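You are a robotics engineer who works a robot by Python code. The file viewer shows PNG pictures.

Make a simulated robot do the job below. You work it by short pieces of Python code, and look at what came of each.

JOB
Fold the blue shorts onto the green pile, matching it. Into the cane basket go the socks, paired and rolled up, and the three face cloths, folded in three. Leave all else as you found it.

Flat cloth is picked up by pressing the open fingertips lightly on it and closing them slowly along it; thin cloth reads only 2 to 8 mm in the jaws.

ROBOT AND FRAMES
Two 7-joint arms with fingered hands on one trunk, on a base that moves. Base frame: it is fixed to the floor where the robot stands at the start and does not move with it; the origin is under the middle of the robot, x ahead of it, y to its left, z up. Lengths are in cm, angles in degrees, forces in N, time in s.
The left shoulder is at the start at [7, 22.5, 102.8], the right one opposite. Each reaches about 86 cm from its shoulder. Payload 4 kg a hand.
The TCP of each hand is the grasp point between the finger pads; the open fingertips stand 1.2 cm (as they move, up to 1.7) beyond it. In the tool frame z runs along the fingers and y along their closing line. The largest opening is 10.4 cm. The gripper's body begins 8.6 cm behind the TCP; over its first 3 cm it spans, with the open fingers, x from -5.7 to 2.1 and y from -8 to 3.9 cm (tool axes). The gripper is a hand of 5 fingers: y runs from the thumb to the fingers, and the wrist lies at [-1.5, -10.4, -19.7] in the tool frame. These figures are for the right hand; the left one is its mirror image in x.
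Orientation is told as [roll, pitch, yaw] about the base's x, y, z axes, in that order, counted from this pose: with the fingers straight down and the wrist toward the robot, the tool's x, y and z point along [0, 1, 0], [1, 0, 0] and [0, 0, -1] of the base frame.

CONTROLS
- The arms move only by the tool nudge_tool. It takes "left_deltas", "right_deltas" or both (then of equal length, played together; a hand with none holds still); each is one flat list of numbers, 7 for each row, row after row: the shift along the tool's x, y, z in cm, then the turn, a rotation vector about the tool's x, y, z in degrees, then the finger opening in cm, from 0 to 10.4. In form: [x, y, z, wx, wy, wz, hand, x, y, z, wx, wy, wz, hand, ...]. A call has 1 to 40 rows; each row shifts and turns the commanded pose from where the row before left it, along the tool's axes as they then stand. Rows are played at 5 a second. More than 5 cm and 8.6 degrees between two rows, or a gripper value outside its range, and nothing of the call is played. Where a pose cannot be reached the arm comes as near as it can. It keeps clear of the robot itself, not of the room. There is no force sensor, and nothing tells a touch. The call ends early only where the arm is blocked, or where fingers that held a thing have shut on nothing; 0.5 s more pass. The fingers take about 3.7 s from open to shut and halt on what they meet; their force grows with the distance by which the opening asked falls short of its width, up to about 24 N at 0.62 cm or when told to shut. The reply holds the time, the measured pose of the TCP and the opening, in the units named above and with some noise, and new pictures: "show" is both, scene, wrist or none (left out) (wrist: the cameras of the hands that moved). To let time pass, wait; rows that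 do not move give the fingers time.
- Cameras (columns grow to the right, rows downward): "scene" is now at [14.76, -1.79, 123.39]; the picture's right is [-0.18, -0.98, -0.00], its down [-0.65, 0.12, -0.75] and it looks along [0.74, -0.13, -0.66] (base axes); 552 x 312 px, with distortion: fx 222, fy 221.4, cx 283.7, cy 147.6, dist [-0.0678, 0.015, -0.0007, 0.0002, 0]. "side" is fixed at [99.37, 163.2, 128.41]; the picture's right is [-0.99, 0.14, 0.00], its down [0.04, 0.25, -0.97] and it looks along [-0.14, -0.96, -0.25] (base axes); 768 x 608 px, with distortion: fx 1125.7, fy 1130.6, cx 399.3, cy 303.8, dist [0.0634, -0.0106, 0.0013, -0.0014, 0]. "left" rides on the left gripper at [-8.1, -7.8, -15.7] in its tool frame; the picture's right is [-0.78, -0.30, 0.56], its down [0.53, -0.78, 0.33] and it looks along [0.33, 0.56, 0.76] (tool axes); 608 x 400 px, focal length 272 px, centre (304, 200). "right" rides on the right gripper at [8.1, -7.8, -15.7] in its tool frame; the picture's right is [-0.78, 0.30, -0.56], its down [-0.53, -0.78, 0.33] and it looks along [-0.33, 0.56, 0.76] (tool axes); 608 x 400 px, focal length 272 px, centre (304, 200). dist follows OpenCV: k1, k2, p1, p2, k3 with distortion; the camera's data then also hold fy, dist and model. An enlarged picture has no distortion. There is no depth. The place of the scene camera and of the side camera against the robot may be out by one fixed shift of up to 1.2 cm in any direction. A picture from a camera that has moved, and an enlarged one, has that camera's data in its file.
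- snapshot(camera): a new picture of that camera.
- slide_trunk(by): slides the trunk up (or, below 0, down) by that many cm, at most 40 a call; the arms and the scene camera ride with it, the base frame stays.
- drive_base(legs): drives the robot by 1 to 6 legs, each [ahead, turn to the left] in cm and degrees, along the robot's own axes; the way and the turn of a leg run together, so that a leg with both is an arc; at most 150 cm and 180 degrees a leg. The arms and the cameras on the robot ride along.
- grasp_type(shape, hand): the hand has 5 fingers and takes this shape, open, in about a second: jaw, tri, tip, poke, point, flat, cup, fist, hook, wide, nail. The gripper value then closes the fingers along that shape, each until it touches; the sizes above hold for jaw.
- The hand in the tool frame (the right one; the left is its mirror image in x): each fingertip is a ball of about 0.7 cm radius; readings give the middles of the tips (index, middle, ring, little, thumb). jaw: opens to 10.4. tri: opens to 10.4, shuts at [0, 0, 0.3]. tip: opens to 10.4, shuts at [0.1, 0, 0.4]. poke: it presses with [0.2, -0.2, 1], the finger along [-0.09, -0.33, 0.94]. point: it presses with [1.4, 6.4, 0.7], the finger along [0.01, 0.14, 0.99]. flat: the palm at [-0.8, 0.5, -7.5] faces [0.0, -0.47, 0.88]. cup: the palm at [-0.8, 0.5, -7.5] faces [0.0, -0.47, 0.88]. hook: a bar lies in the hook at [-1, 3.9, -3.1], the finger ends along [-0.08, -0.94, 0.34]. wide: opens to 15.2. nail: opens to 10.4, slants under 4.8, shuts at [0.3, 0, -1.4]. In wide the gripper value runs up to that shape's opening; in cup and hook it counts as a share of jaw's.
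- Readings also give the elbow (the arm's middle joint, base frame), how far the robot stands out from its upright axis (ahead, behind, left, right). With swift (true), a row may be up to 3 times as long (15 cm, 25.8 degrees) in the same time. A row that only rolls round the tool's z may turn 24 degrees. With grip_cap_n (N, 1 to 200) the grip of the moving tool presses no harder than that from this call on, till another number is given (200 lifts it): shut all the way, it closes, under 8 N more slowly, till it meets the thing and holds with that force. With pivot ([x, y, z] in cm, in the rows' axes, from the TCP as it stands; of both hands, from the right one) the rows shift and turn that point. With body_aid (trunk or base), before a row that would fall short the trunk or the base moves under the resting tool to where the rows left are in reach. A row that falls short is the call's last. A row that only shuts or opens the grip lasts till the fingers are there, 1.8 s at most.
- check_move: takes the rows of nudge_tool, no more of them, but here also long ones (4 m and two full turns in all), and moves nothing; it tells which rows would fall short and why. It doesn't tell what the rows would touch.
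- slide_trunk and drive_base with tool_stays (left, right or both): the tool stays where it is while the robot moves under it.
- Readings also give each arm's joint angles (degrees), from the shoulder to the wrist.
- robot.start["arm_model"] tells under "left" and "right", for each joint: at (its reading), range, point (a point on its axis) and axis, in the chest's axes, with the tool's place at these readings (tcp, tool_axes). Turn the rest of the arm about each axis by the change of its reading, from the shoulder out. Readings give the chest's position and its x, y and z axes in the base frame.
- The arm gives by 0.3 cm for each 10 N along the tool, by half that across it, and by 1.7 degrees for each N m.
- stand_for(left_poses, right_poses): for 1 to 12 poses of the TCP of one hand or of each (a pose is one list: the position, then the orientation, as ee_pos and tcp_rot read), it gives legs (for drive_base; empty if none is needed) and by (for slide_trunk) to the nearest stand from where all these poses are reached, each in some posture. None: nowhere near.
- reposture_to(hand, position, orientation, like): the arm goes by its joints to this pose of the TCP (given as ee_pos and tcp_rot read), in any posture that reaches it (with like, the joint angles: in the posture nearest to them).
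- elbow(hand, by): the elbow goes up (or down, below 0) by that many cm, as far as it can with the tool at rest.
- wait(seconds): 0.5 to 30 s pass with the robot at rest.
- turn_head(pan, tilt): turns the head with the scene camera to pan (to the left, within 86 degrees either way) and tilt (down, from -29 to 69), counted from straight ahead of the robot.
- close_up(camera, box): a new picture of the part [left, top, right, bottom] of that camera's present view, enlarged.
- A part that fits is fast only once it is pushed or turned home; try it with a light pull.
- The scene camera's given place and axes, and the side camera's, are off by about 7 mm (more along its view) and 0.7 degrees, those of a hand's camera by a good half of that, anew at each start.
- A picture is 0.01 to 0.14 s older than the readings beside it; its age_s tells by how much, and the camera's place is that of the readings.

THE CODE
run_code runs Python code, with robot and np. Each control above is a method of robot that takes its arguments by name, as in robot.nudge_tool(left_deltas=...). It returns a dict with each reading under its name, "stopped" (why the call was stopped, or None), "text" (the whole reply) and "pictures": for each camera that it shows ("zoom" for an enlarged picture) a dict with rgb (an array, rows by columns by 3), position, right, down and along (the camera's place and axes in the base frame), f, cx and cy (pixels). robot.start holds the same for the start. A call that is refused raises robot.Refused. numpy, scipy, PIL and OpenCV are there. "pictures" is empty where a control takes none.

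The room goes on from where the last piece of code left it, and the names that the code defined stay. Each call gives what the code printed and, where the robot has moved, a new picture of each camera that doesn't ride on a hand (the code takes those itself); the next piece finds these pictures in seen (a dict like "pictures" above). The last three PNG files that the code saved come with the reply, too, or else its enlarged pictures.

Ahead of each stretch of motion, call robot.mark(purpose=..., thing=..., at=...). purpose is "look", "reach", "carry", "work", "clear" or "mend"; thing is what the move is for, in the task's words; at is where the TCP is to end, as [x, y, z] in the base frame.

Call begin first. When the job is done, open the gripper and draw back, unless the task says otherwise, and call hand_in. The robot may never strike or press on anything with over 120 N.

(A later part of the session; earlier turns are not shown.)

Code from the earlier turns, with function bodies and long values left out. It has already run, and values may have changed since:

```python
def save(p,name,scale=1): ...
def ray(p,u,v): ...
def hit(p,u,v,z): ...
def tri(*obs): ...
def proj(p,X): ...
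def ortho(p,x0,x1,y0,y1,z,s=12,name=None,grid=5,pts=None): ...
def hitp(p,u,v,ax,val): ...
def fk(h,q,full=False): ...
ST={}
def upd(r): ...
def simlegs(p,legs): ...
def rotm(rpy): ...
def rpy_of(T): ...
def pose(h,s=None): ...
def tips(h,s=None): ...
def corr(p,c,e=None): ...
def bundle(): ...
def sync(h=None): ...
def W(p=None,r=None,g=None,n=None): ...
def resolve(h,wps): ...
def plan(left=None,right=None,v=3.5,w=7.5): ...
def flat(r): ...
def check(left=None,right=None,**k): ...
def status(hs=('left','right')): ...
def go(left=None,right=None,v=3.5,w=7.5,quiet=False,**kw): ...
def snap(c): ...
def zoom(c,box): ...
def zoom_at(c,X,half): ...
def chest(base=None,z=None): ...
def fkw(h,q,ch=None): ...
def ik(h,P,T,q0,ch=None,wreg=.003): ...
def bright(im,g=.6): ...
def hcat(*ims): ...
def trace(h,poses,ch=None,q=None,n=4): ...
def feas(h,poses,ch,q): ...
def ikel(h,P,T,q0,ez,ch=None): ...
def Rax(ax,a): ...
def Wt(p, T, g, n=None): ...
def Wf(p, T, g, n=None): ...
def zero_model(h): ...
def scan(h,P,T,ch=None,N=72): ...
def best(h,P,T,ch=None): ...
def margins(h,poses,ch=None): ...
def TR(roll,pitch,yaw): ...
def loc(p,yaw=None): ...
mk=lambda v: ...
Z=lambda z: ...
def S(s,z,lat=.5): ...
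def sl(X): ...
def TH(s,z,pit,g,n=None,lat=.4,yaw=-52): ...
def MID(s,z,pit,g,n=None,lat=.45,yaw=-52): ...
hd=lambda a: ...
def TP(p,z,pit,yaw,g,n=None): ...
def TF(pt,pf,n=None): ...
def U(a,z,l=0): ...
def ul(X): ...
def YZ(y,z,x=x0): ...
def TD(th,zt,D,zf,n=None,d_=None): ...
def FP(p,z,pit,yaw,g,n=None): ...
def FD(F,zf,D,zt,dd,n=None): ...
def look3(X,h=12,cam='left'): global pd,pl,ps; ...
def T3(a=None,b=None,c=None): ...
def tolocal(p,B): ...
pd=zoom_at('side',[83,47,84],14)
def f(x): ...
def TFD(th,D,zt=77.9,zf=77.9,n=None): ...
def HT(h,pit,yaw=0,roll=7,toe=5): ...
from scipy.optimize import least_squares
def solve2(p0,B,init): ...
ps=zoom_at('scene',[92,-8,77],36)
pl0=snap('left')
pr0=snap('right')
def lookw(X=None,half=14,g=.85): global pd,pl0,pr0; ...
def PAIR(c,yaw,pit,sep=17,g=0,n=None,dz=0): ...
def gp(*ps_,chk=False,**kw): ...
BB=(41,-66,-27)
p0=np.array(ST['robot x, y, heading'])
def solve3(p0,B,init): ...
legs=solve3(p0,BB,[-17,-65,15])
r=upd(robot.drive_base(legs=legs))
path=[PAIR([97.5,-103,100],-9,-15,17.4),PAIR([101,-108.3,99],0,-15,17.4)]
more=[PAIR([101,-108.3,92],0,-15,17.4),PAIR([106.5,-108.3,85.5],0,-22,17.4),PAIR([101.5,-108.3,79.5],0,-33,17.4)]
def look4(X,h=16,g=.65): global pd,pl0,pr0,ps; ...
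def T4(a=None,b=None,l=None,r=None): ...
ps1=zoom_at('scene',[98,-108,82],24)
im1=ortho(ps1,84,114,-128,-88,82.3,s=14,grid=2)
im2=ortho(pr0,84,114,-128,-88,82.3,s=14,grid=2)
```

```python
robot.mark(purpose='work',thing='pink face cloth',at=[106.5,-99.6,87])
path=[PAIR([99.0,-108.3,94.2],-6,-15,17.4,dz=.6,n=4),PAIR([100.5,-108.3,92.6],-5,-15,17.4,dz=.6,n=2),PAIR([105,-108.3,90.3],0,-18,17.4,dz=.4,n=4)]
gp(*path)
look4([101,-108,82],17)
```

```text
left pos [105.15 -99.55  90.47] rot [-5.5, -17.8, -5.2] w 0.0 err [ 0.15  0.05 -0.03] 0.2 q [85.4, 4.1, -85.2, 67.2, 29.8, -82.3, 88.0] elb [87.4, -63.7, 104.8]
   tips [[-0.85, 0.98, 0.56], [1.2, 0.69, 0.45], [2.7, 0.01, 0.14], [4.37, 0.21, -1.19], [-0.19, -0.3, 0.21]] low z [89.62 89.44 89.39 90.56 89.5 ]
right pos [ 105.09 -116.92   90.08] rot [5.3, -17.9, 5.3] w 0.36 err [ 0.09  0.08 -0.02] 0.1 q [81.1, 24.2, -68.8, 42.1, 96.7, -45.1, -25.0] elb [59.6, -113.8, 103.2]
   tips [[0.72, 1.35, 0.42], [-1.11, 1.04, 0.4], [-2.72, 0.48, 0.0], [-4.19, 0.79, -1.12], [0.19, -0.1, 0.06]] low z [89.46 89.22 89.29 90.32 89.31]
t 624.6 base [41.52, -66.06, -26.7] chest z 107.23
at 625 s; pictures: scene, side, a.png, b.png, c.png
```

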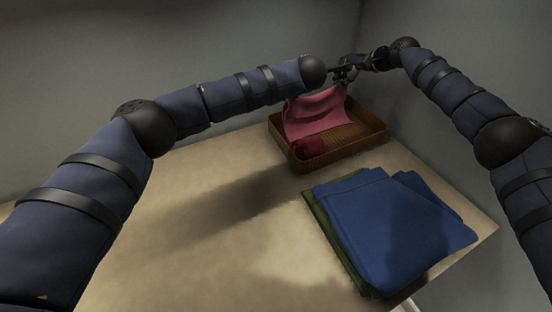

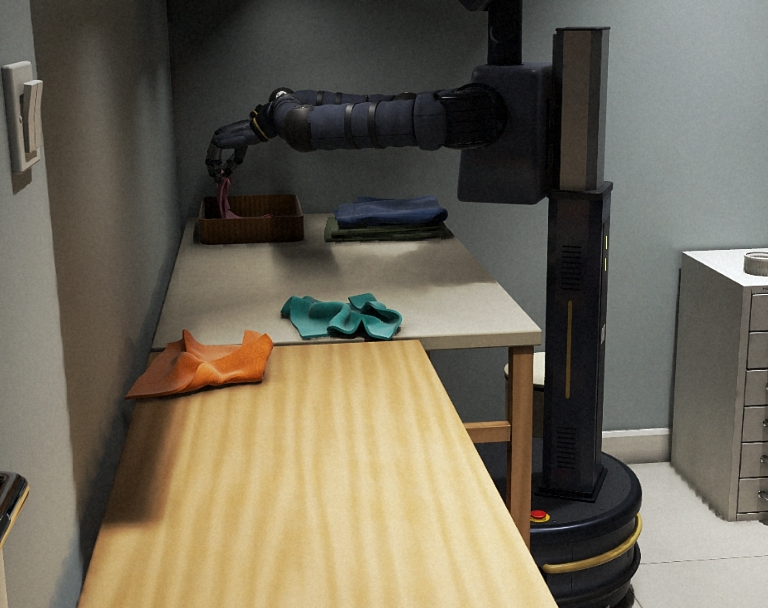

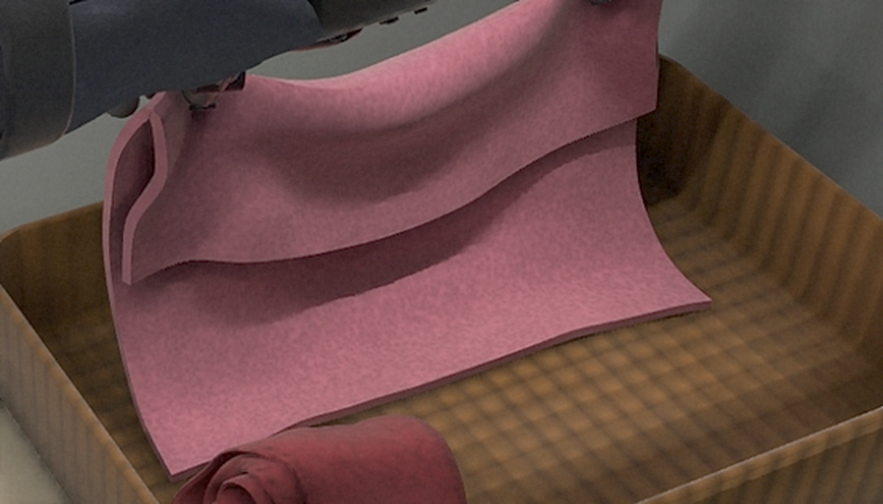

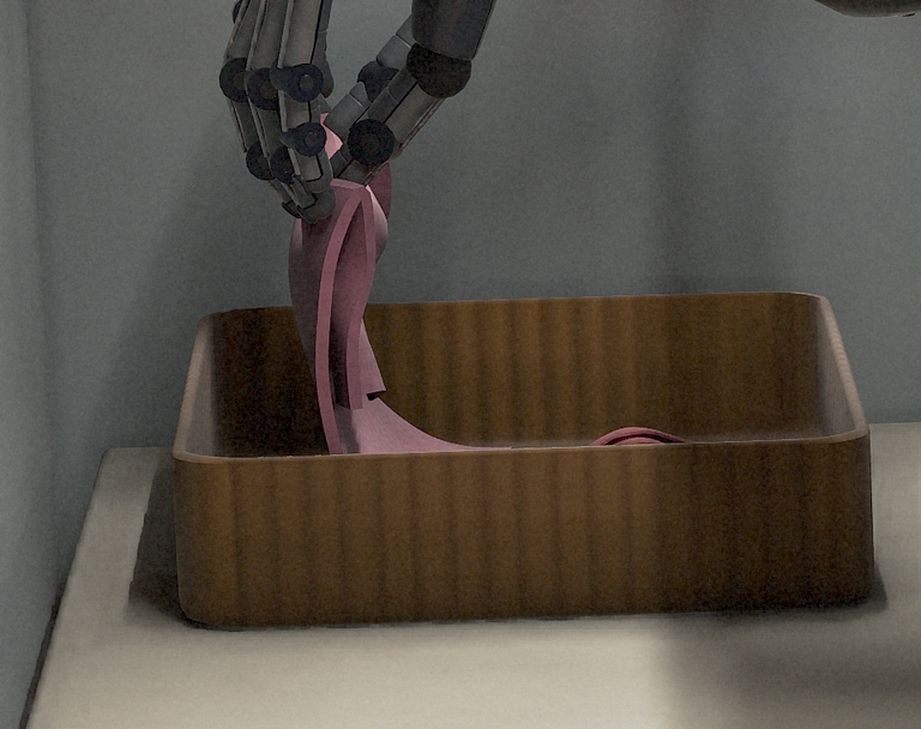

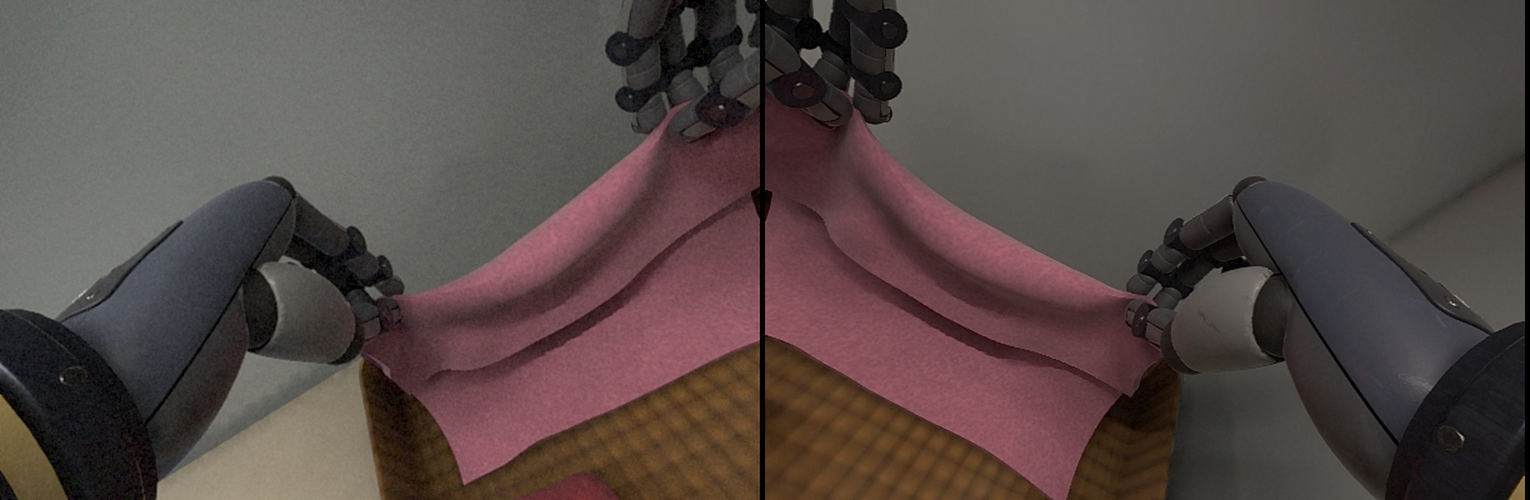

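```python
print('botL',T4(a=(170,474),l=(464,484)),'botR',T4(a=(710,298),r=(1064,499)))
print('flapL',T4(a=(127,283),b=(354,407),l=(414,393)),'flapR',T4(a=(656,108),r=(1130,395)))
for uv in [(300,422),(420,378),(560,338),(640,317)]: print(hit(ps,uv[0]/1.6,uv[1]/1.6,77).round(1))
im1=ortho(pl0,94,112,-124,-92,77,s=18,grid=2);im2=ortho(pr0,94,112,-124,-92,77,s=18,grid=2)
save(bright(hcat(im1,im2)),'a.png',1.2)
```

```text
botL (array([100.33, -96.06,  76.64]), [0.08, 0.08]) botR (array([  99.71, -121.07,   76.39]), [0.14, 0.14])
flapL (array([104.68, -96.67,  82.54]), [0.13, 0.11, 0.13]) flapR (array([ 104.8 , -120.76,   82.82]), [0.08, 0.08])
[ 100.2 -101.7   77. ]
[ 100.3 -107.2   77. ]
[  99.8 -113.6   77. ]
[  99.4 -117.3   77. ]
at 625 s; pictures: a.png
```

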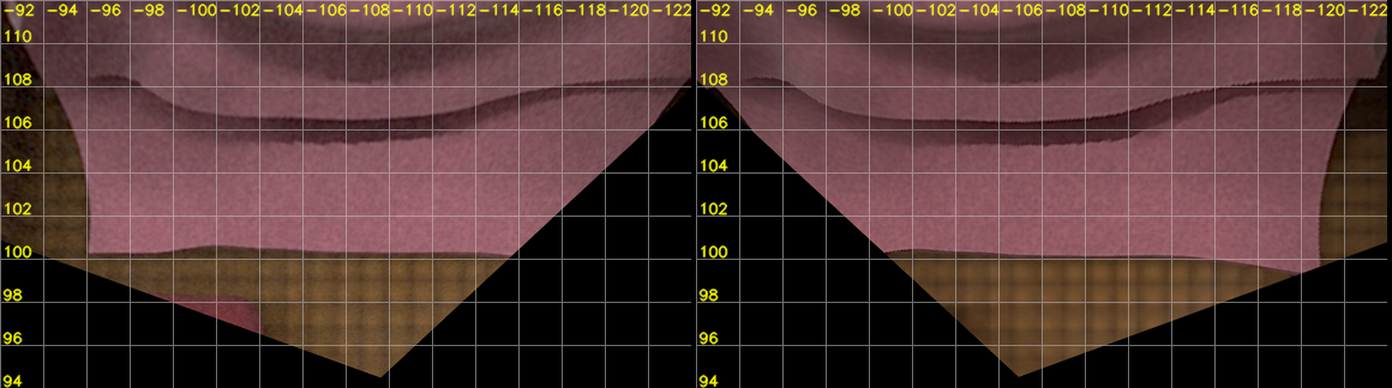

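```python
path=[PAIR([107.3,-108.3,87.2],0,-25,17.4,dz=.2,n=3),PAIR([107.4,-108.3,85.2],0,-28,17.4,n=2),PAIR([104.4,-108.3,84.1],0,-30,17.4,n=3),PAIR([102.0,-108.3,82.0],0,-31,17.4,n=3)]
gp(*path,chk=True)
gp(*path)
look4([102,-108,81],17)
```

```text
11 rows: every row is in reach
left fingertips at the last pose, as now bent (base frame): [[103.1, -100.5, 82.0], [103.1, -98.4, 81.9], [102.5, -96.9, 81.7], [102.3, -95.1, 82.9], [101.9, -99.7, 81.7]]
right fingertips at the last pose, as now bent (base frame): [[103.3, -116.0, 82.4], [103.3, -117.9, 82.1], [102.9, -119.5, 82.1], [102.7, -121.1, 83.2], [102.0, -116.7, 81.8]]
left pos [102.06 -99.56  82.04] rot [-3.9, -30.9, -6.1] w 0.0 err [0.06 0.04 0.04] 0.2 q [77.3, 2.2, -96.9, 72.7, 11.4, -85.5, 103.4] elb [86.2, -64.4, 99.6]
   tips [[-0.85, 0.98, 0.56], [1.1, 0.73, 0.41], [2.7, 0.01, 0.14], [4.37, 0.21, -1.19], [-0.19, -0.3, 0.21]] low z [81.41 81.3  81.07 82.21 81.02]
right pos [ 102.1  -116.84   82.05] rot [4.4, -30.8, 5.5] w 0.36 err [0.1  0.16 0.05] 0.4 q [63.8, 34.2, -63.4, 58.9, 102.4, -25.4, -35.7] elb [52.91, -116.3, 95.4]
   tips [[0.75, 1.34, 0.51], [-1.11, 1.04, 0.4], [-2.72, 0.48, 0.0], [-4.19, 0.79, -1.12], [0.19, -0.1, 0.06]] low z [81.65 81.47 81.42 82.44 81.26]
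t 628.5 base [41.52, -66.06, -26.7] chest z 107.09
at 629 s; pictures: scene, side, a.png, b.png, c.png
```

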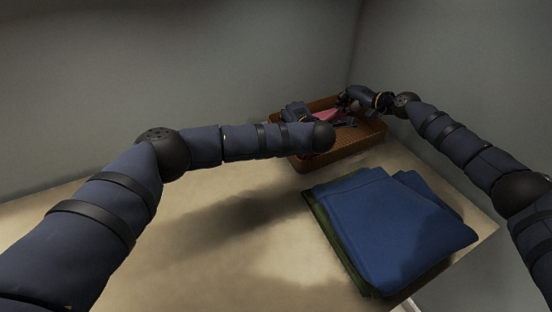

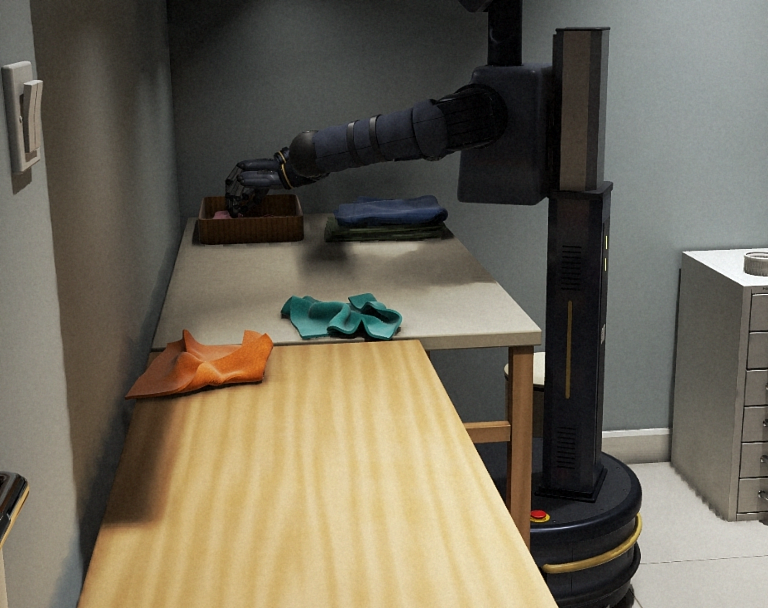

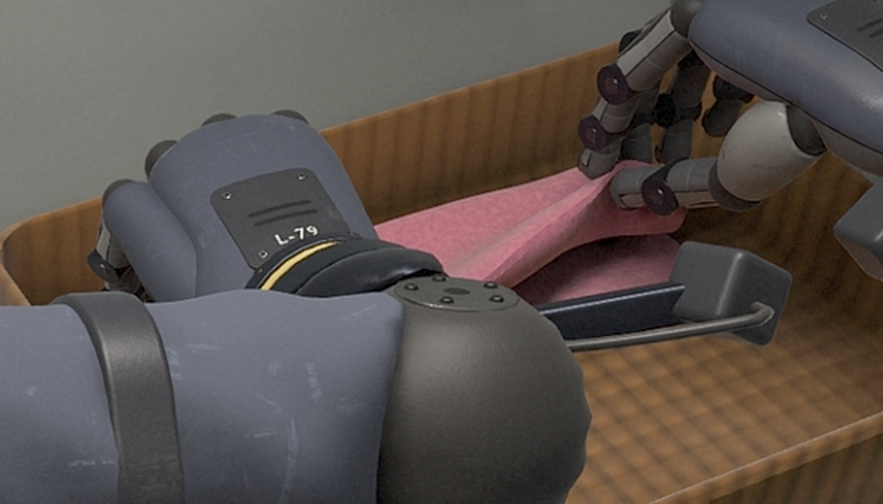

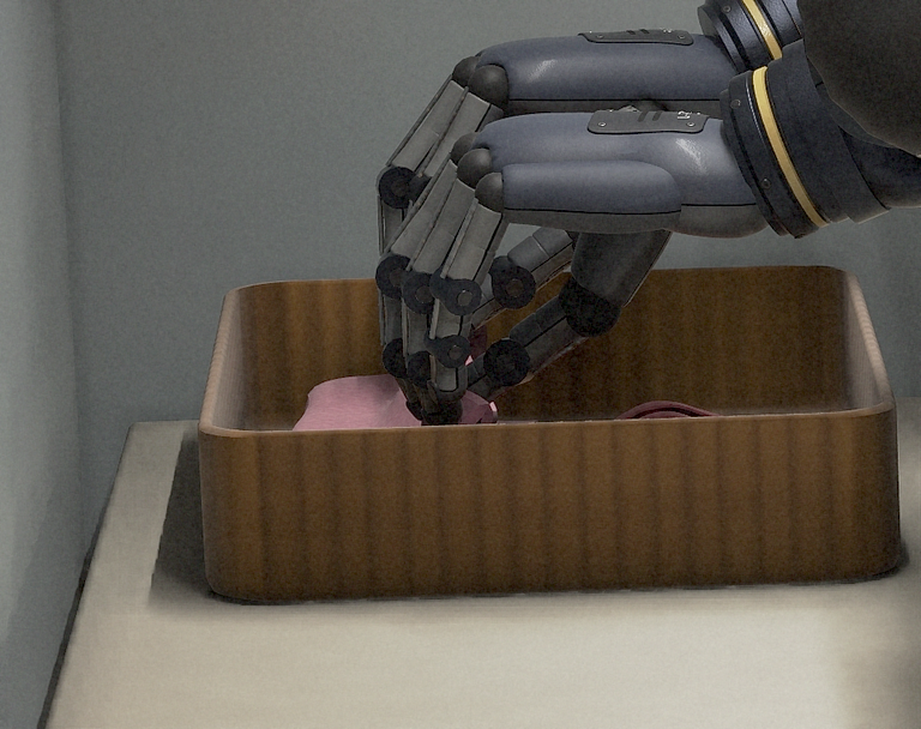

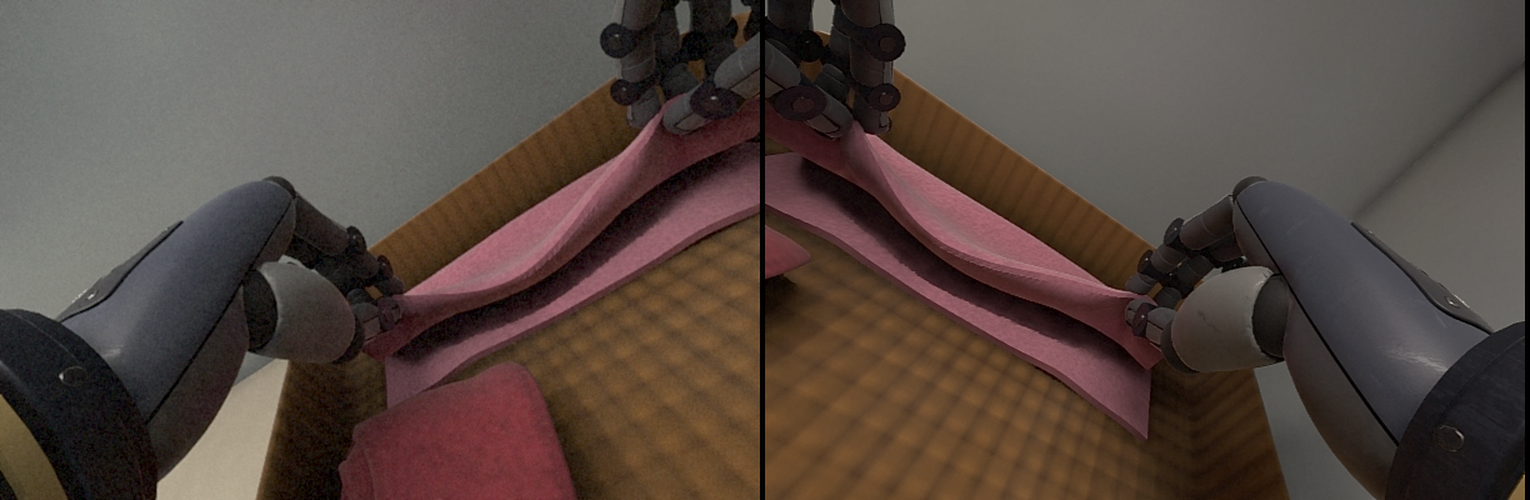

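```python
def PF(F,zf,pit,g,yaw=0,sep=17.4,n=None):
    """pair placed by the finger line (x, y centre), finger tip centres at zf"""
    T=HT('left',pit,0);off=T@np.array([0.3,g/2+.73,.4]);d_=Rax('z',yaw)@np.array([off[0],0,off[2]])
    return PAIR(np.array([F[0],F[1],zf])-d_,yaw,pit,sep,g,n)
path=[PAIR([100.9,-108.3,80.0],-1,-31,17.4,n=2),PAIR([100.7,-108.3,78.9],-1,-28,17.4,n=2)]
rel=[PF([101.7,-108.3],78.9,-18,1.0,-1,n=3),PF([101.7,-108.3],78.5,-8,1.7,-1,n=3)]
gp(*(path+rel),chk=True)
trace('right',[(p[1]['p'],p[1]['r']) for p in path+rel])
gp(*path,quiet=True)
robot.mark(purpose='clear',thing='pink face cloth',at=[100.2,-99.6,78.6])
gp(*rel,grip_cap_n=200)
look4([102,-108,80],17)
```

```text
10 rows: every row is in reach
left fingertips at the last pose, as now bent (base frame): [[101.3, -100.5, 78.3], [101.2, -98.5, 78.3], [100.6, -96.8, 78.3], [100.9, -95.1, 79.4], [100.0, -99.7, 78.5]]
right fingertips at the last pose, as now bent (base frame): [[101.3, -116.0, 78.5], [101.1, -117.8, 78.4], [100.7, -119.5, 78.5], [100.9, -121.1, 79.6], [99.8, -116.7, 78.6]]
right [ 100.74816406 -116.99867495   80.        ] q [ 61.  36. -64.  62. 102. -22. -35.] err 0.0 elb [  52. -117.   94.] wr [  82. -121.   91.]
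right [ 100.54816406 -116.99867495   78.9       ] q [ 62.  36. -66.  60. 100. -24. -33.] err 0.0 elb [  52. -117.   95.] wr [  82. -121.   91.]
right [ 100.22839271 -116.97563825   78.92700719] q [ 69.  34. -72.  56.  96. -33. -23.] err 0.0 elb [  54. -116.   97.] wr [  85. -121.   94.]
right [  99.9079097  -116.9700442    78.70728246] q [ 74.  29. -75.  48.  95. -44. -20.] err 0.0 elb [  57. -115.   99.] wr [  87. -122.   97.]
left pos [100.3  -99.47  78.72] rot [-6.3, -8.3, -5.9] w 1.82 err [0.09 0.1  0.01] 0.4 q [75.6, 3.7, -87.4, 68.3, 30.5, -79.1, 93.3] elb [86.4, -63.5, 99.0]
   tips [[-0.6, 1.6, 0.35], [1.08, 1.56, 0.36], [2.75, 1.58, -0.04], [4.27, 1.83, -1.23], [0.01, -1.58, 0.28]] low z [77.97 77.77 77.99 79.03 77.52]
right pos [ 100.02 -116.89   78.8 ] rot [6.3, -8.1, 4.1] w 1.65 err [0.11 0.08 0.09] 0.1 q [73.4, 28.6, -73.8, 48.3, 93.9, -44.3, -20.0] elb [57.0, -115.0, 99.2]
   tips [[0.55, 1.57, 0.38], [-1.11, 1.54, 0.47], [-2.8, 1.61, -0.06], [-4.17, 1.8, -1.27], [0.01, -1.61, 0.28]] low z [78.01 77.73 78.08 79.15 77.6 ]
t 632.2 base [41.52, -66.06, -26.7] chest z 107.16
at 632 s; pictures: scene, side, a.png, b.png, c.png
```

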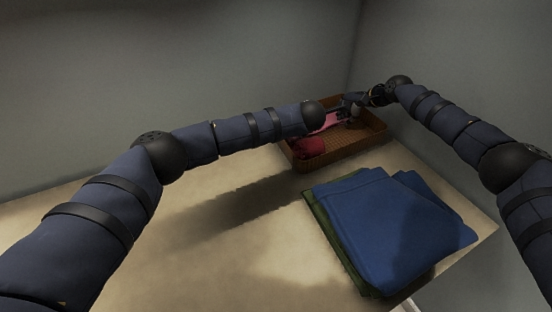

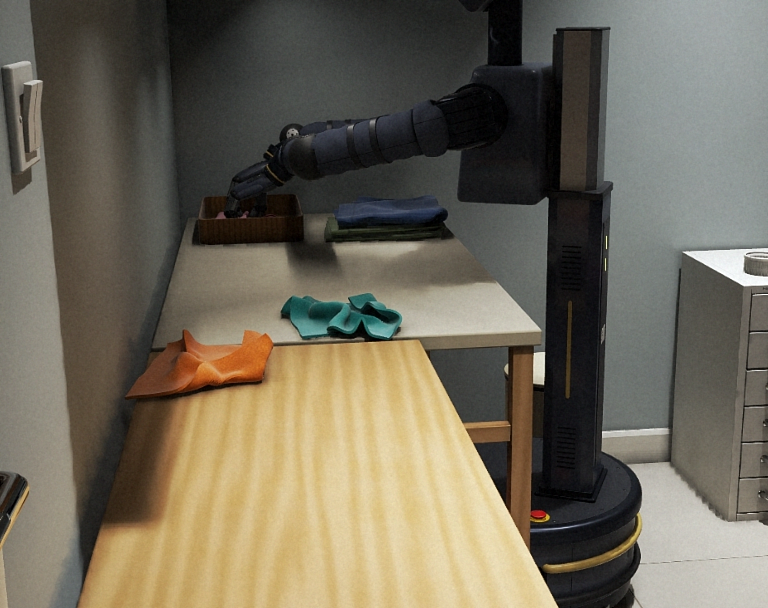

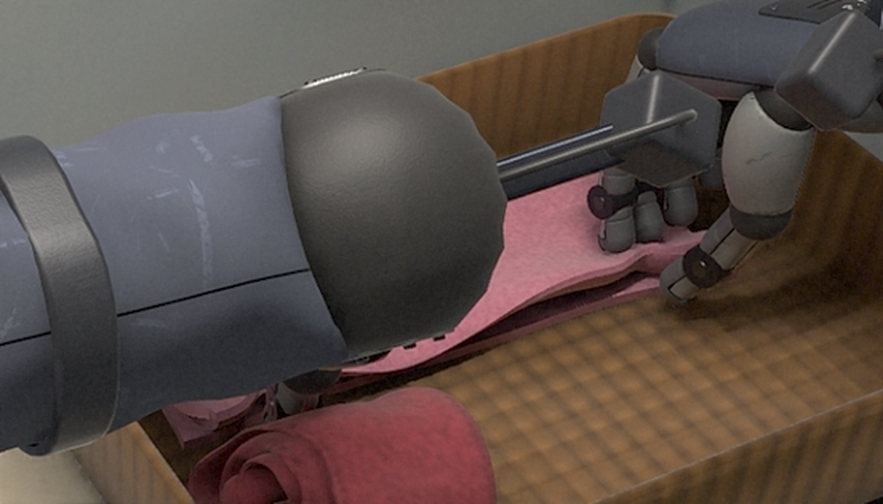

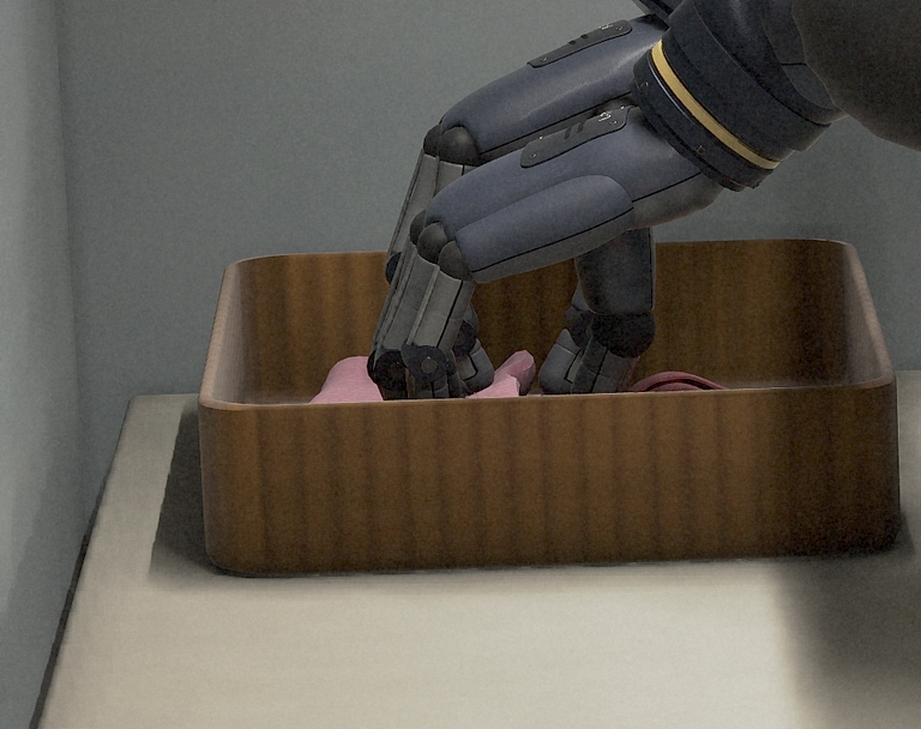

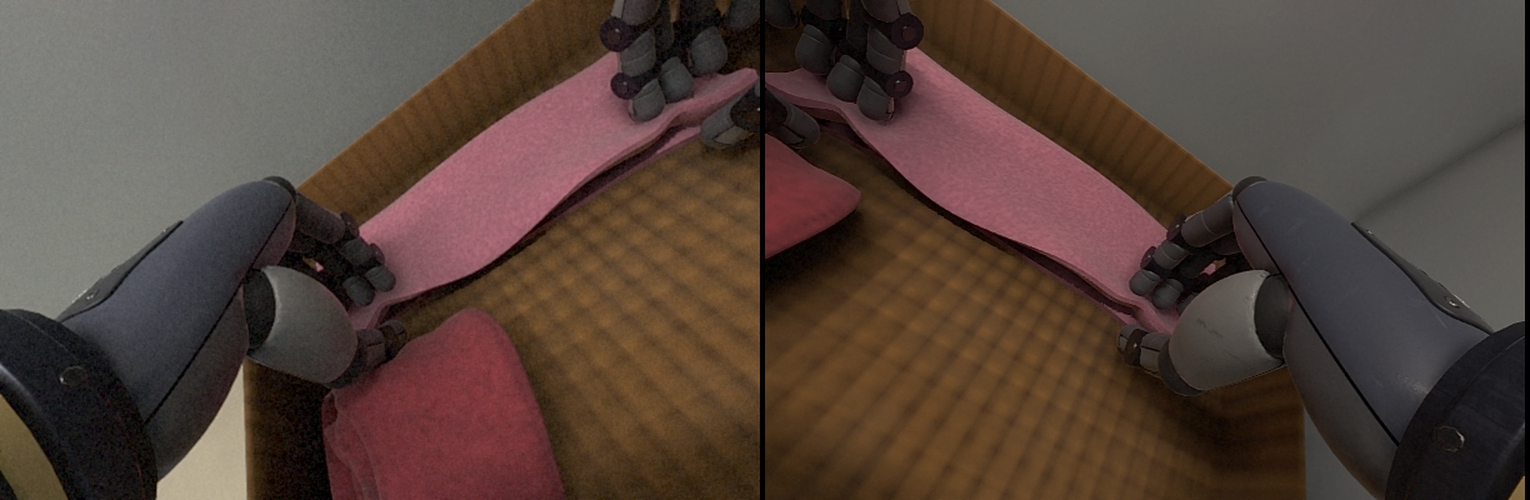

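```python
path=[PAIR([100.2,-108.3,81.5],-1,-8,17.4,1.8,n=3),PAIR([98.5,-108.3,89],-1,-10,17.8,3.8,n=3)]
gp(*path)
look4([103,-108,79],16)
im1=ortho(pl0,86,112,-125,-92,78.3,s=18,grid=2);im2=ortho(pr0,86,112,-125,-92,78.3,s=18,grid=2)
save(bright(hcat(im1,im2)),'b.png',1.2)
```

```text
left pos [ 98.77 -99.33  89.02] rot [-6.0, -10.2, -6.0] w 3.8 err [0.11 0.07 0.02] 0.3 q [84.0, 4.7, -83.0, 76.0, 35.3, -89.4, 91.0] elb [87.5, -63.4, 104.0]
   tips [[-0.56, 2.54, 0.5], [1.12, 2.64, 0.29], [2.81, 2.54, 0.03], [4.27, 2.8, -1.21], [0.01, -2.76, 0.31]] low z [88.34 88.39 88.45 89.56 87.53]
right pos [  98.4  -117.08   89.03] rot [6.4, -9.9, 4.1] w 3.7 err [0.06 0.12 0.03] 0.3 q [81.7, 35.7, -74.7, 60.1, 93.0, -50.2, -10.7] elb [54.4, -117.7, 103.7]
   tips [[0.6, 2.61, 0.37], [-1.12, 2.57, 0.39], [-2.84, 2.71, 0.03], [-4.24, 2.79, -1.14], [0.02, -2.7, 0.33]] low z [88.48 88.27 88.45 89.46 87.54]
t 634.6 base [41.52, -66.06, -26.7] chest z 107.2
at 635 s; pictures: scene, side, a.png, c.png, b.png
```

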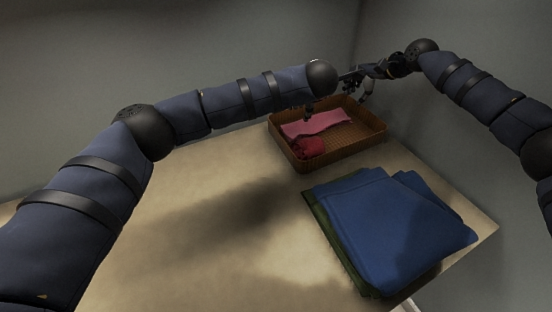

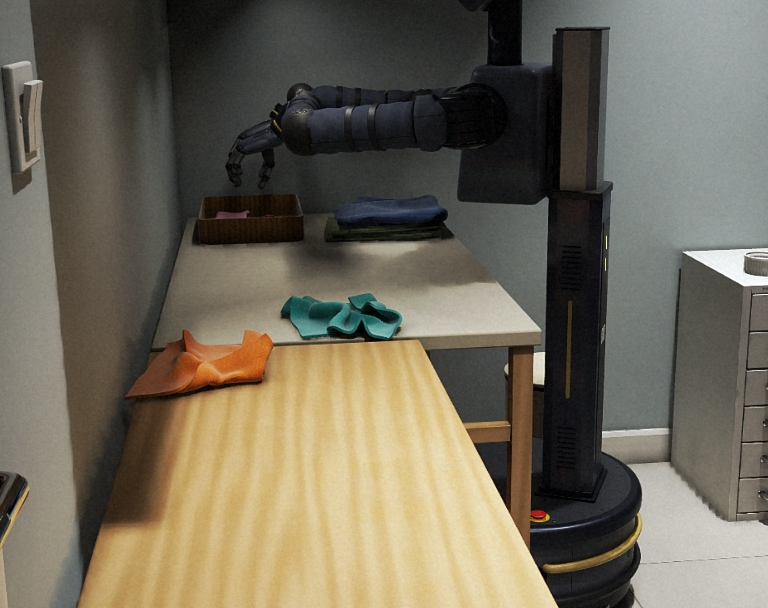

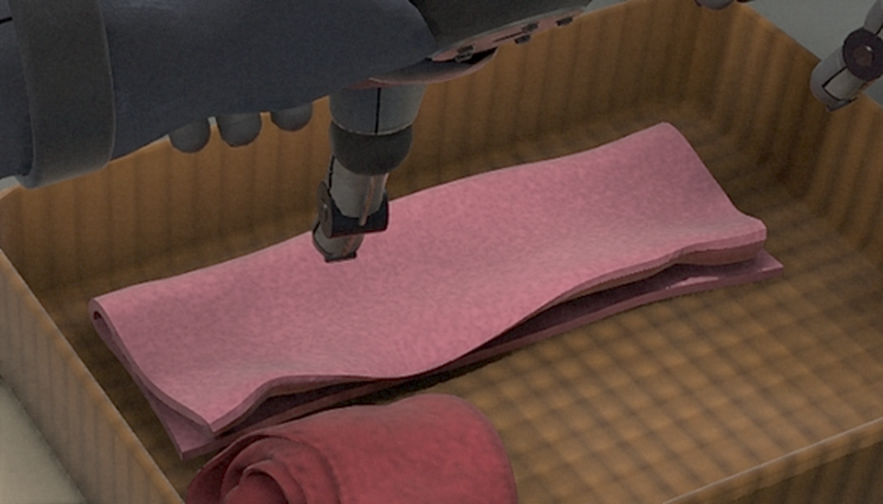

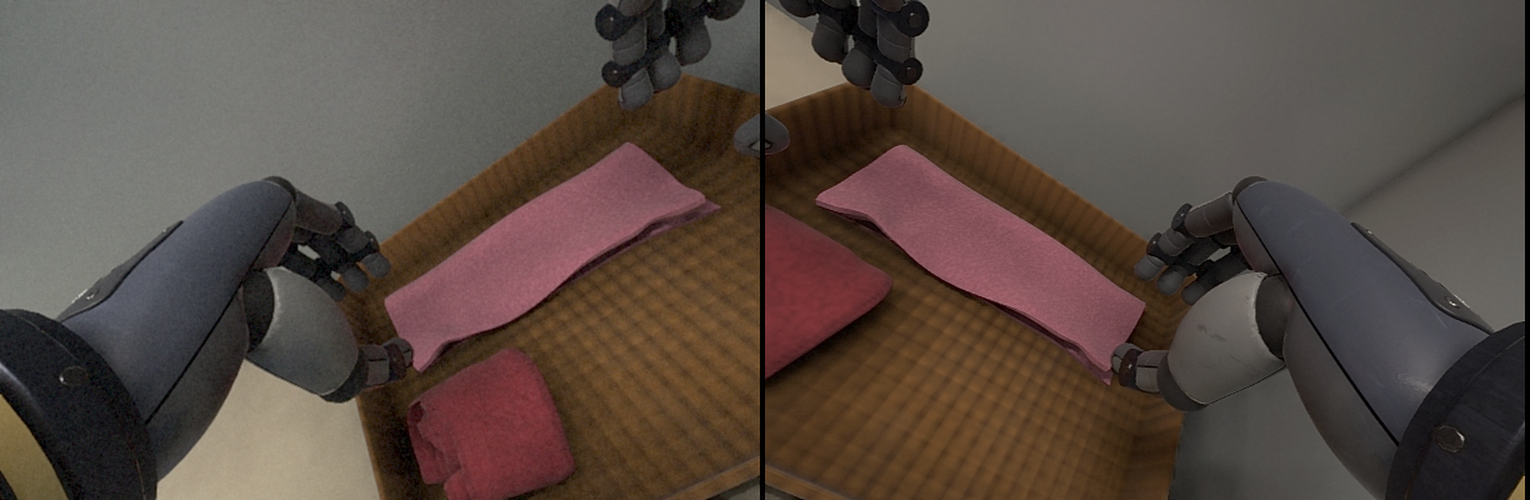

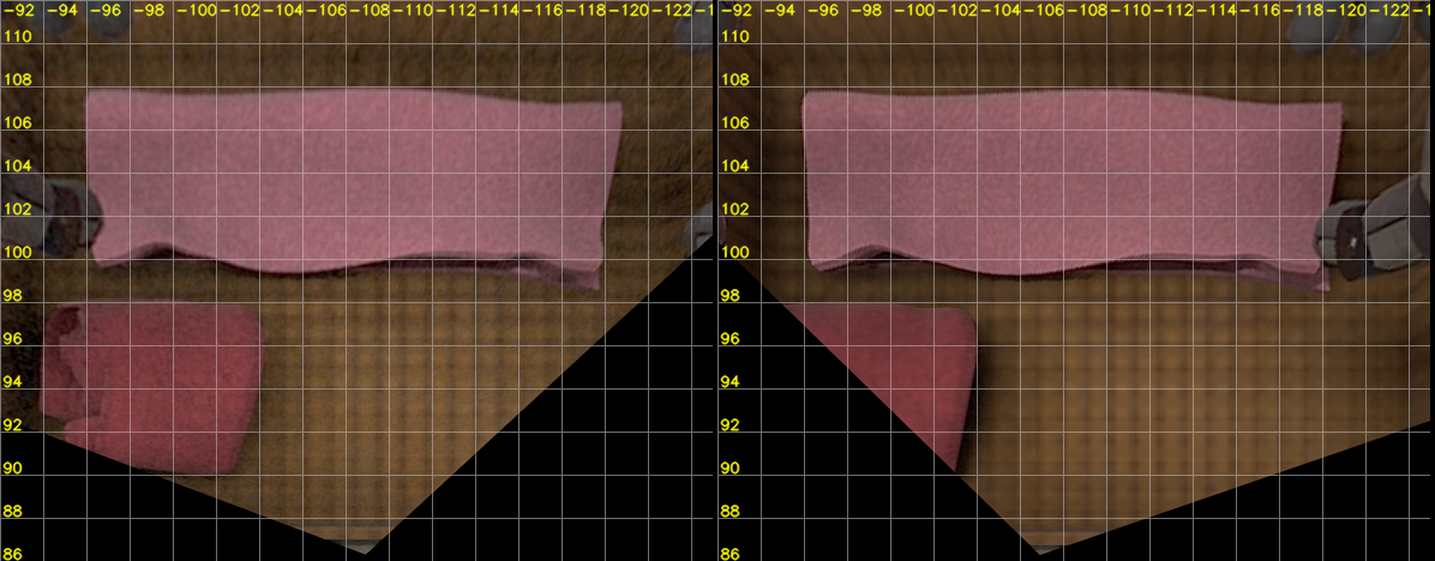

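```python
robot.mark(purpose='reach',thing='teal face cloth',at=[89,-15,92])
c=loc([58,3,93]);hd0=ST['robot x, y, heading'][2]
path=[PAIR([96.5,-100,92],-15,-10,19.5,4.5),PAIR(c,hd0-8,-10,21,5)]
gp(*path,chk=True)
trace('left',[(p[0]['p'],p[0]['r']) for p in path]);trace('right',[(p[1]['p'],p[1]['r']) for p in path])
for hh in (25,30,35):
    ch=chest((41.5,-66,hh),107.2)
    print(hh,[best(h,[x,y,77.3],HT(h,-2.5,8),ch)[0] for h,x,y in(('left',90.5,-15),('right',93,-30))])
```

```text
7 rows: every row is in reach
left fingertips at the last pose, as now bent (base frame): [[102.4, -82.9, 93.1], [103.5, -81.6, 93.0], [104.6, -80.3, 93.1], [105.6, -79.0, 94.2], [98.7, -79.1, 92.2]]
right fingertips at the last pose, as now bent (base frame): [[91.4, -98.7, 93.2], [90.6, -100.2, 93.0], [89.7, -101.7, 93.2], [88.9, -103.1, 94.2], [86.5, -96.6, 92.3]]
left [ 99.02348569 -90.58222319  92.        ] q [ 85.  25. -80.  99.  42. -84.  80.] err 0.0 elb [ 91. -52. 105.] wr [ 87. -83. 109.]
left [100.66093251 -80.80787532  93.        ] q [ 83.  48. -76. 110.  57. -65.  54.] err 0.0 elb [ 89. -39. 105.] wr [ 92. -69. 110.]
right [  93.97651431 -109.41777681   92.        ] q [ 85.  44. -79.  92.  65. -55.  38.] err 0.0 elb [  51. -120.  105.] wr [  80. -111.  109.]
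right [ 88.70606252 -98.07290019  93.        ] q [ 87.  35. -81. 115.  45. -85.  83.] err 0.0 elb [  55. -118.  106.] wr [ 75. -94. 110.]
25 [69, 21]
30 [63, 28]
35 [55, 36]
at 635 s; pictures: scene, side
```

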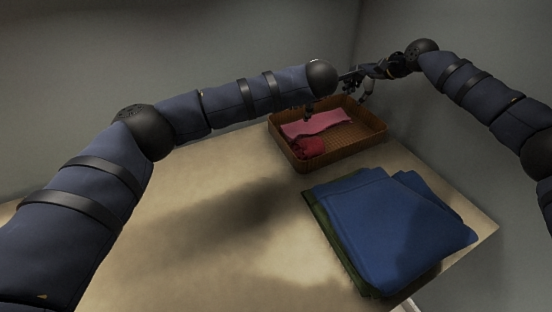

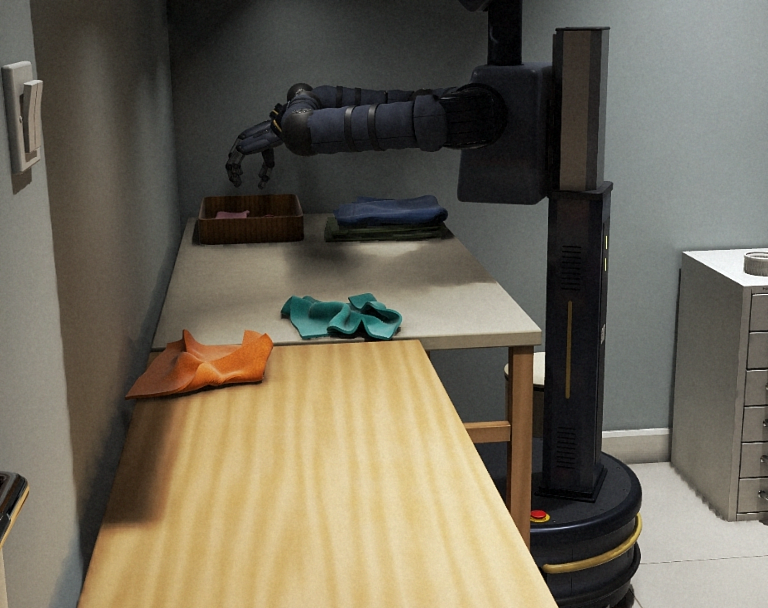

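```python
gp(*path,v=4,w=8,quiet=True)
r=upd(robot.drive_base(legs=[[0,58.5]]));print(r['stopped']);sync();status(['left','right'])
look4([86,-22,78],17,.8)
im1=ortho(ps,70,100,-38,-6,77,s=16,grid=2);im2=ortho(pl0,70,100,-38,-6,77,s=16,grid=2);im3=ortho(pr0,70,100,-38,-6,77,s=16,grid=2)
save(bright(hcat(im1,im2,im3),.8),'d.png',1)
```

```text
None
left pos [ 84.38 -22.75  92.97] rot [-6.1, -10.1, 19.4] w 4.95 err [0. 0. 0.] 0.0 q [82.3, 48.2, -74.8, 109.6, 56.1, -64.9, 53.4] elb [42.4, -11.3, 104.6]
   tips [[-0.64, 3.18, 0.39], [1.15, 3.26, 0.35], [2.74, 3.2, 0.02], [4.18, 3.49, -1.13], [0.03, -3.15, 0.33]] low z [92.51 92.38 92.52 93.55 91.39]
right pos [ 93.05 -41.92  93.07] rot [6.3, -10.2, 29.4] w 4.95 err [0. 0. 0.] 0.0 q [90.5, 35.5, -84.8, 114.7, 46.6, -82.6, 85.0] elb [92.4, -81.3, 107.7]
   tips [[0.54, 3.17, 0.36], [-1.1, 3.24, 0.37], [-2.82, 3.3, -0.02], [-4.28, 3.51, -1.26], [-0.01, -3.34, 0.22]] low z [92.64 92.46 92.67 93.76 91.56]
t 640.9 base [41.51, -65.66, 32.1] chest z 107.25
at 641 s; pictures: scene, side, b.png, c.png, d.png
```

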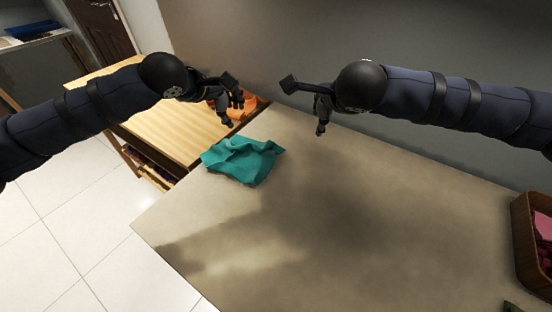

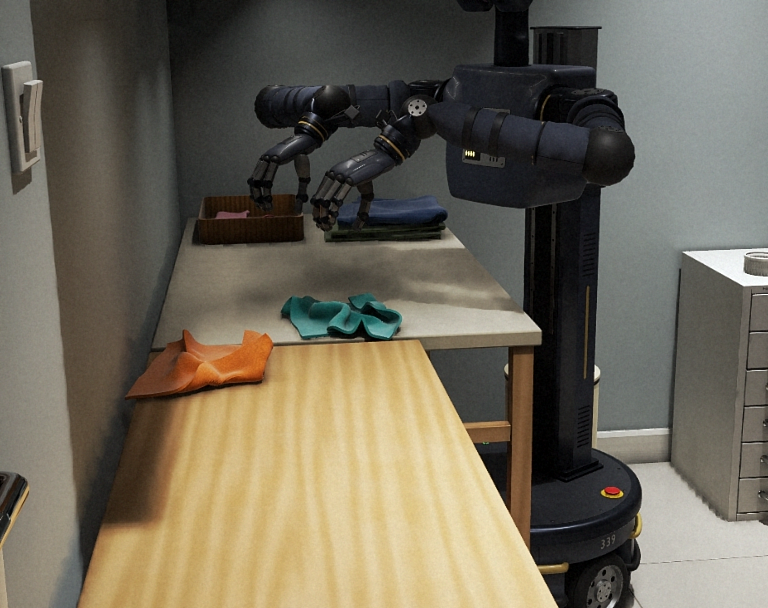

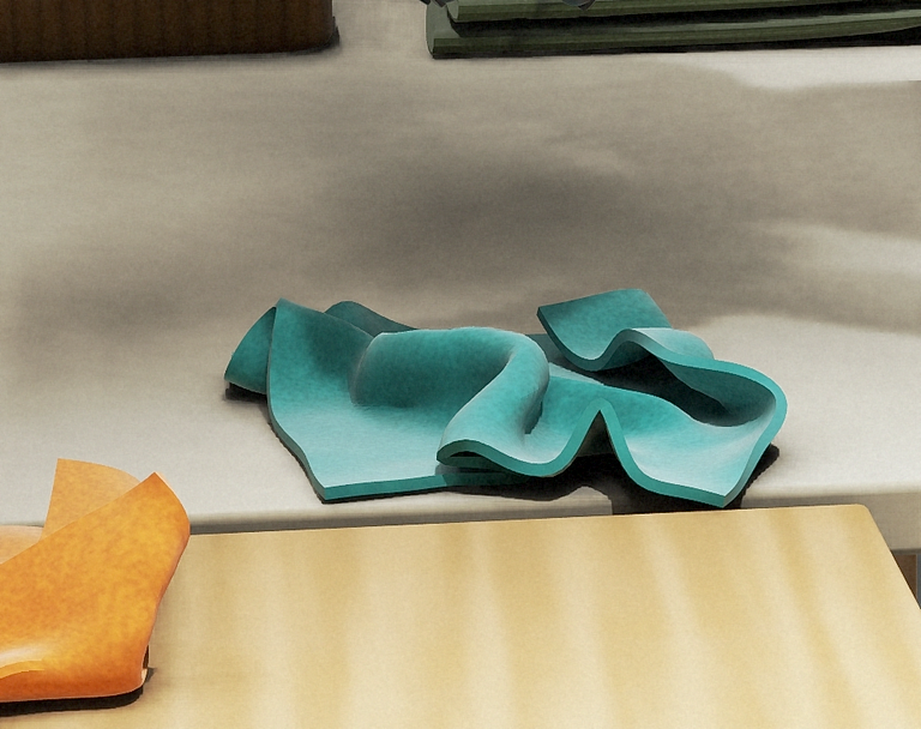

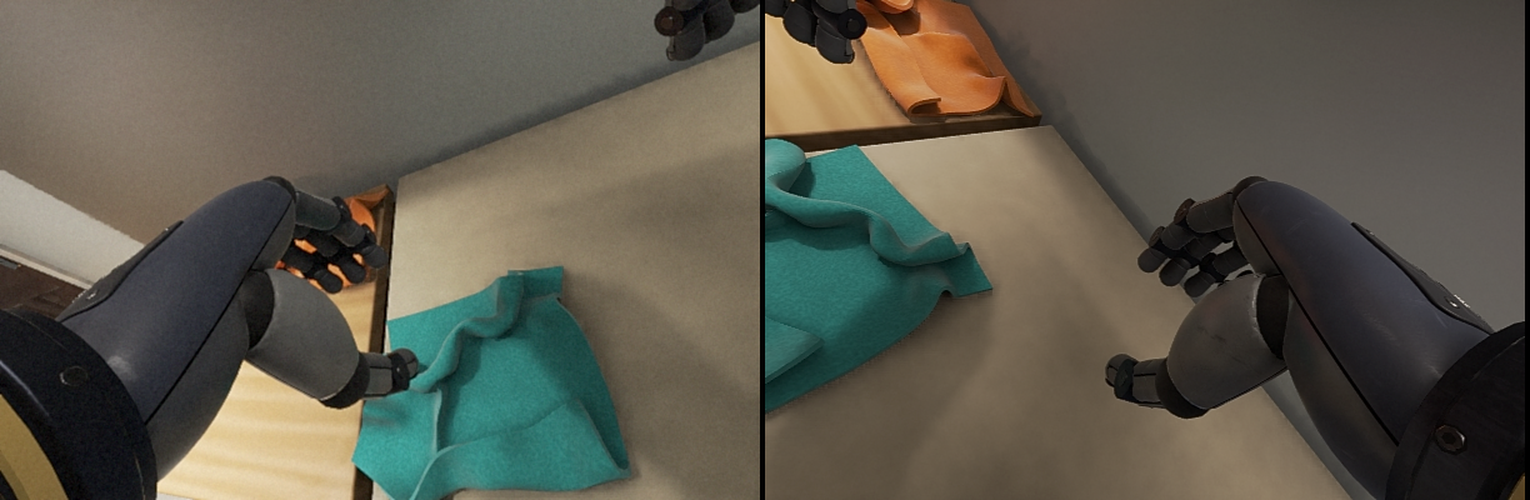

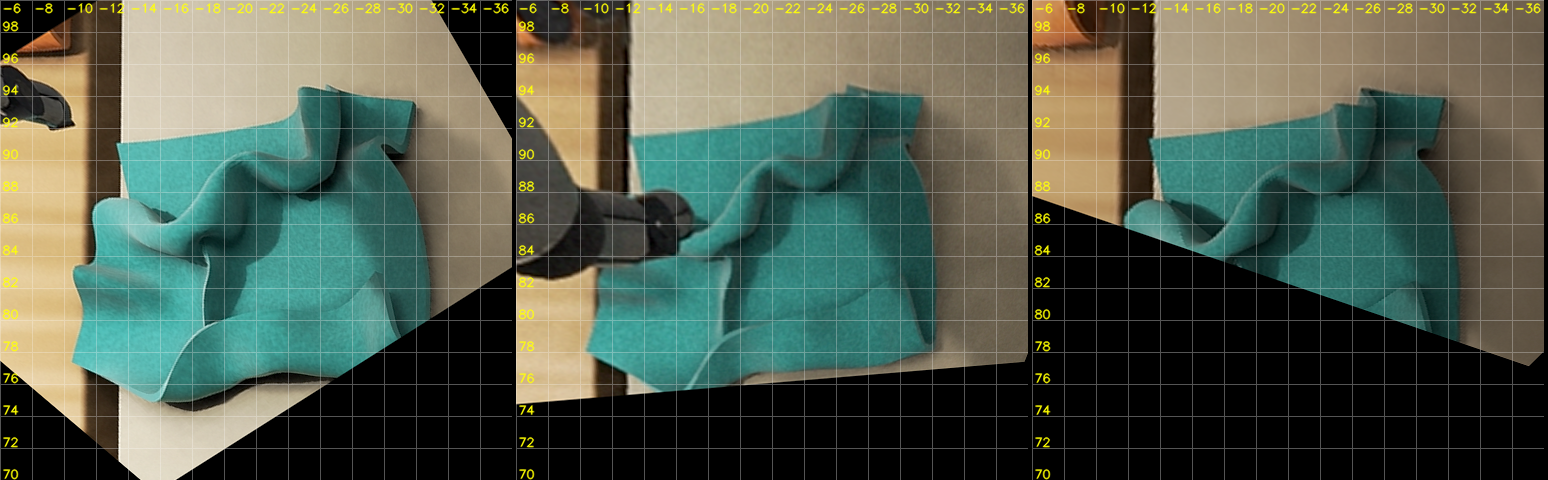

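```python
robot.mark(purpose='reach',thing='teal face cloth',at=[90.6,-15.6,77.1])
TL=HT('left',-2.5,-5);TR=HT('right',-2.5,3)
Lw=[W([90.6,-15.6,82.5],TL,3.0)];Rw=[W([93.2,-29.4,82.5],TR,2.4)]
check(left=Lw+[W([90.6,-15.6,77.1])],right=Rw+[W([93.2,-29.4,77.1])])
for h,w_,s in(('left',Lw[0],-1),('right',Rw[0],1)): print(h,(np.array(w_['p'])+w_['r']@[s*8.1,-7.8,-15.7]).round(1))
go(left=Lw,right=Rw,v=3.2,w=7)
look4([90,-22,79],13,.8)
im2=ortho(pl0,82,100,-36,-8,76.5,s=26,grid=2);im3=ortho(pr0,82,100,-36,-8,76.5,s=26,grid=2)
save(bright(hcat(im2,im3),.7),'d.png',1)
```

```text
7 rows: every row is in reach
left fingertips at the last pose, as now bent (base frame): [[93.7, -16.8, 77.0], [94.0, -15.1, 76.9], [94.3, -13.4, 76.9], [94.7, -12.0, 78.0], [87.5, -15.1, 76.7]]
right fingertips at the last pose, as now bent (base frame): [[96.3, -28.3, 76.9], [96.5, -30.0, 76.7], [96.8, -31.7, 76.9], [97.2, -33.3, 77.9], [89.9, -29.8, 76.6]]
left [ 81.1 -20.2  98.7]
right [ 83.9 -24.5  98.7]
left pos [ 90.58 -15.64  82.58] rot [-6.7, -2.8, -9.7] w 2.77 err [-0.02 -0.04  0.08] 0.4 q [75.1, 34.5, -72.8, 64.5, 92.8, -55.6, -17.3] elb [49.3, -14.3, 100.6]
   tips [[-0.59, 2.12, 0.37], [1.11, 2.23, 0.3], [2.83, 2.29, -0.02], [4.26, 2.47, -1.15], [0.05, -2.2, 0.32]] low z [81.69 81.56 81.68 82.65 81.45]
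right pos [ 93.16 -29.48  82.56] rot [6.7, -2.7, 8.0] w 2.41 err [-0.04 -0.08  0.06] 0.2 q [81.5, 6.3, -88.7, 77.4, 41.5, -87.1, 99.2] elb [87.8, -65.3, 102.5]
   tips [[0.65, 1.69, 0.33], [-1.11, 2.05, 0.46], [-2.81, 2.08, -0.06], [-4.26, 2.18, -1.25], [-0.02, -1.47, 0.22]] low z [81.69 81.37 81.69 82.71 81.57]
t 642.7 base [41.51, -65.67, 32.1] chest z 107.34
at 643 s; pictures: scene, side, b.png, c.png, d.png
```

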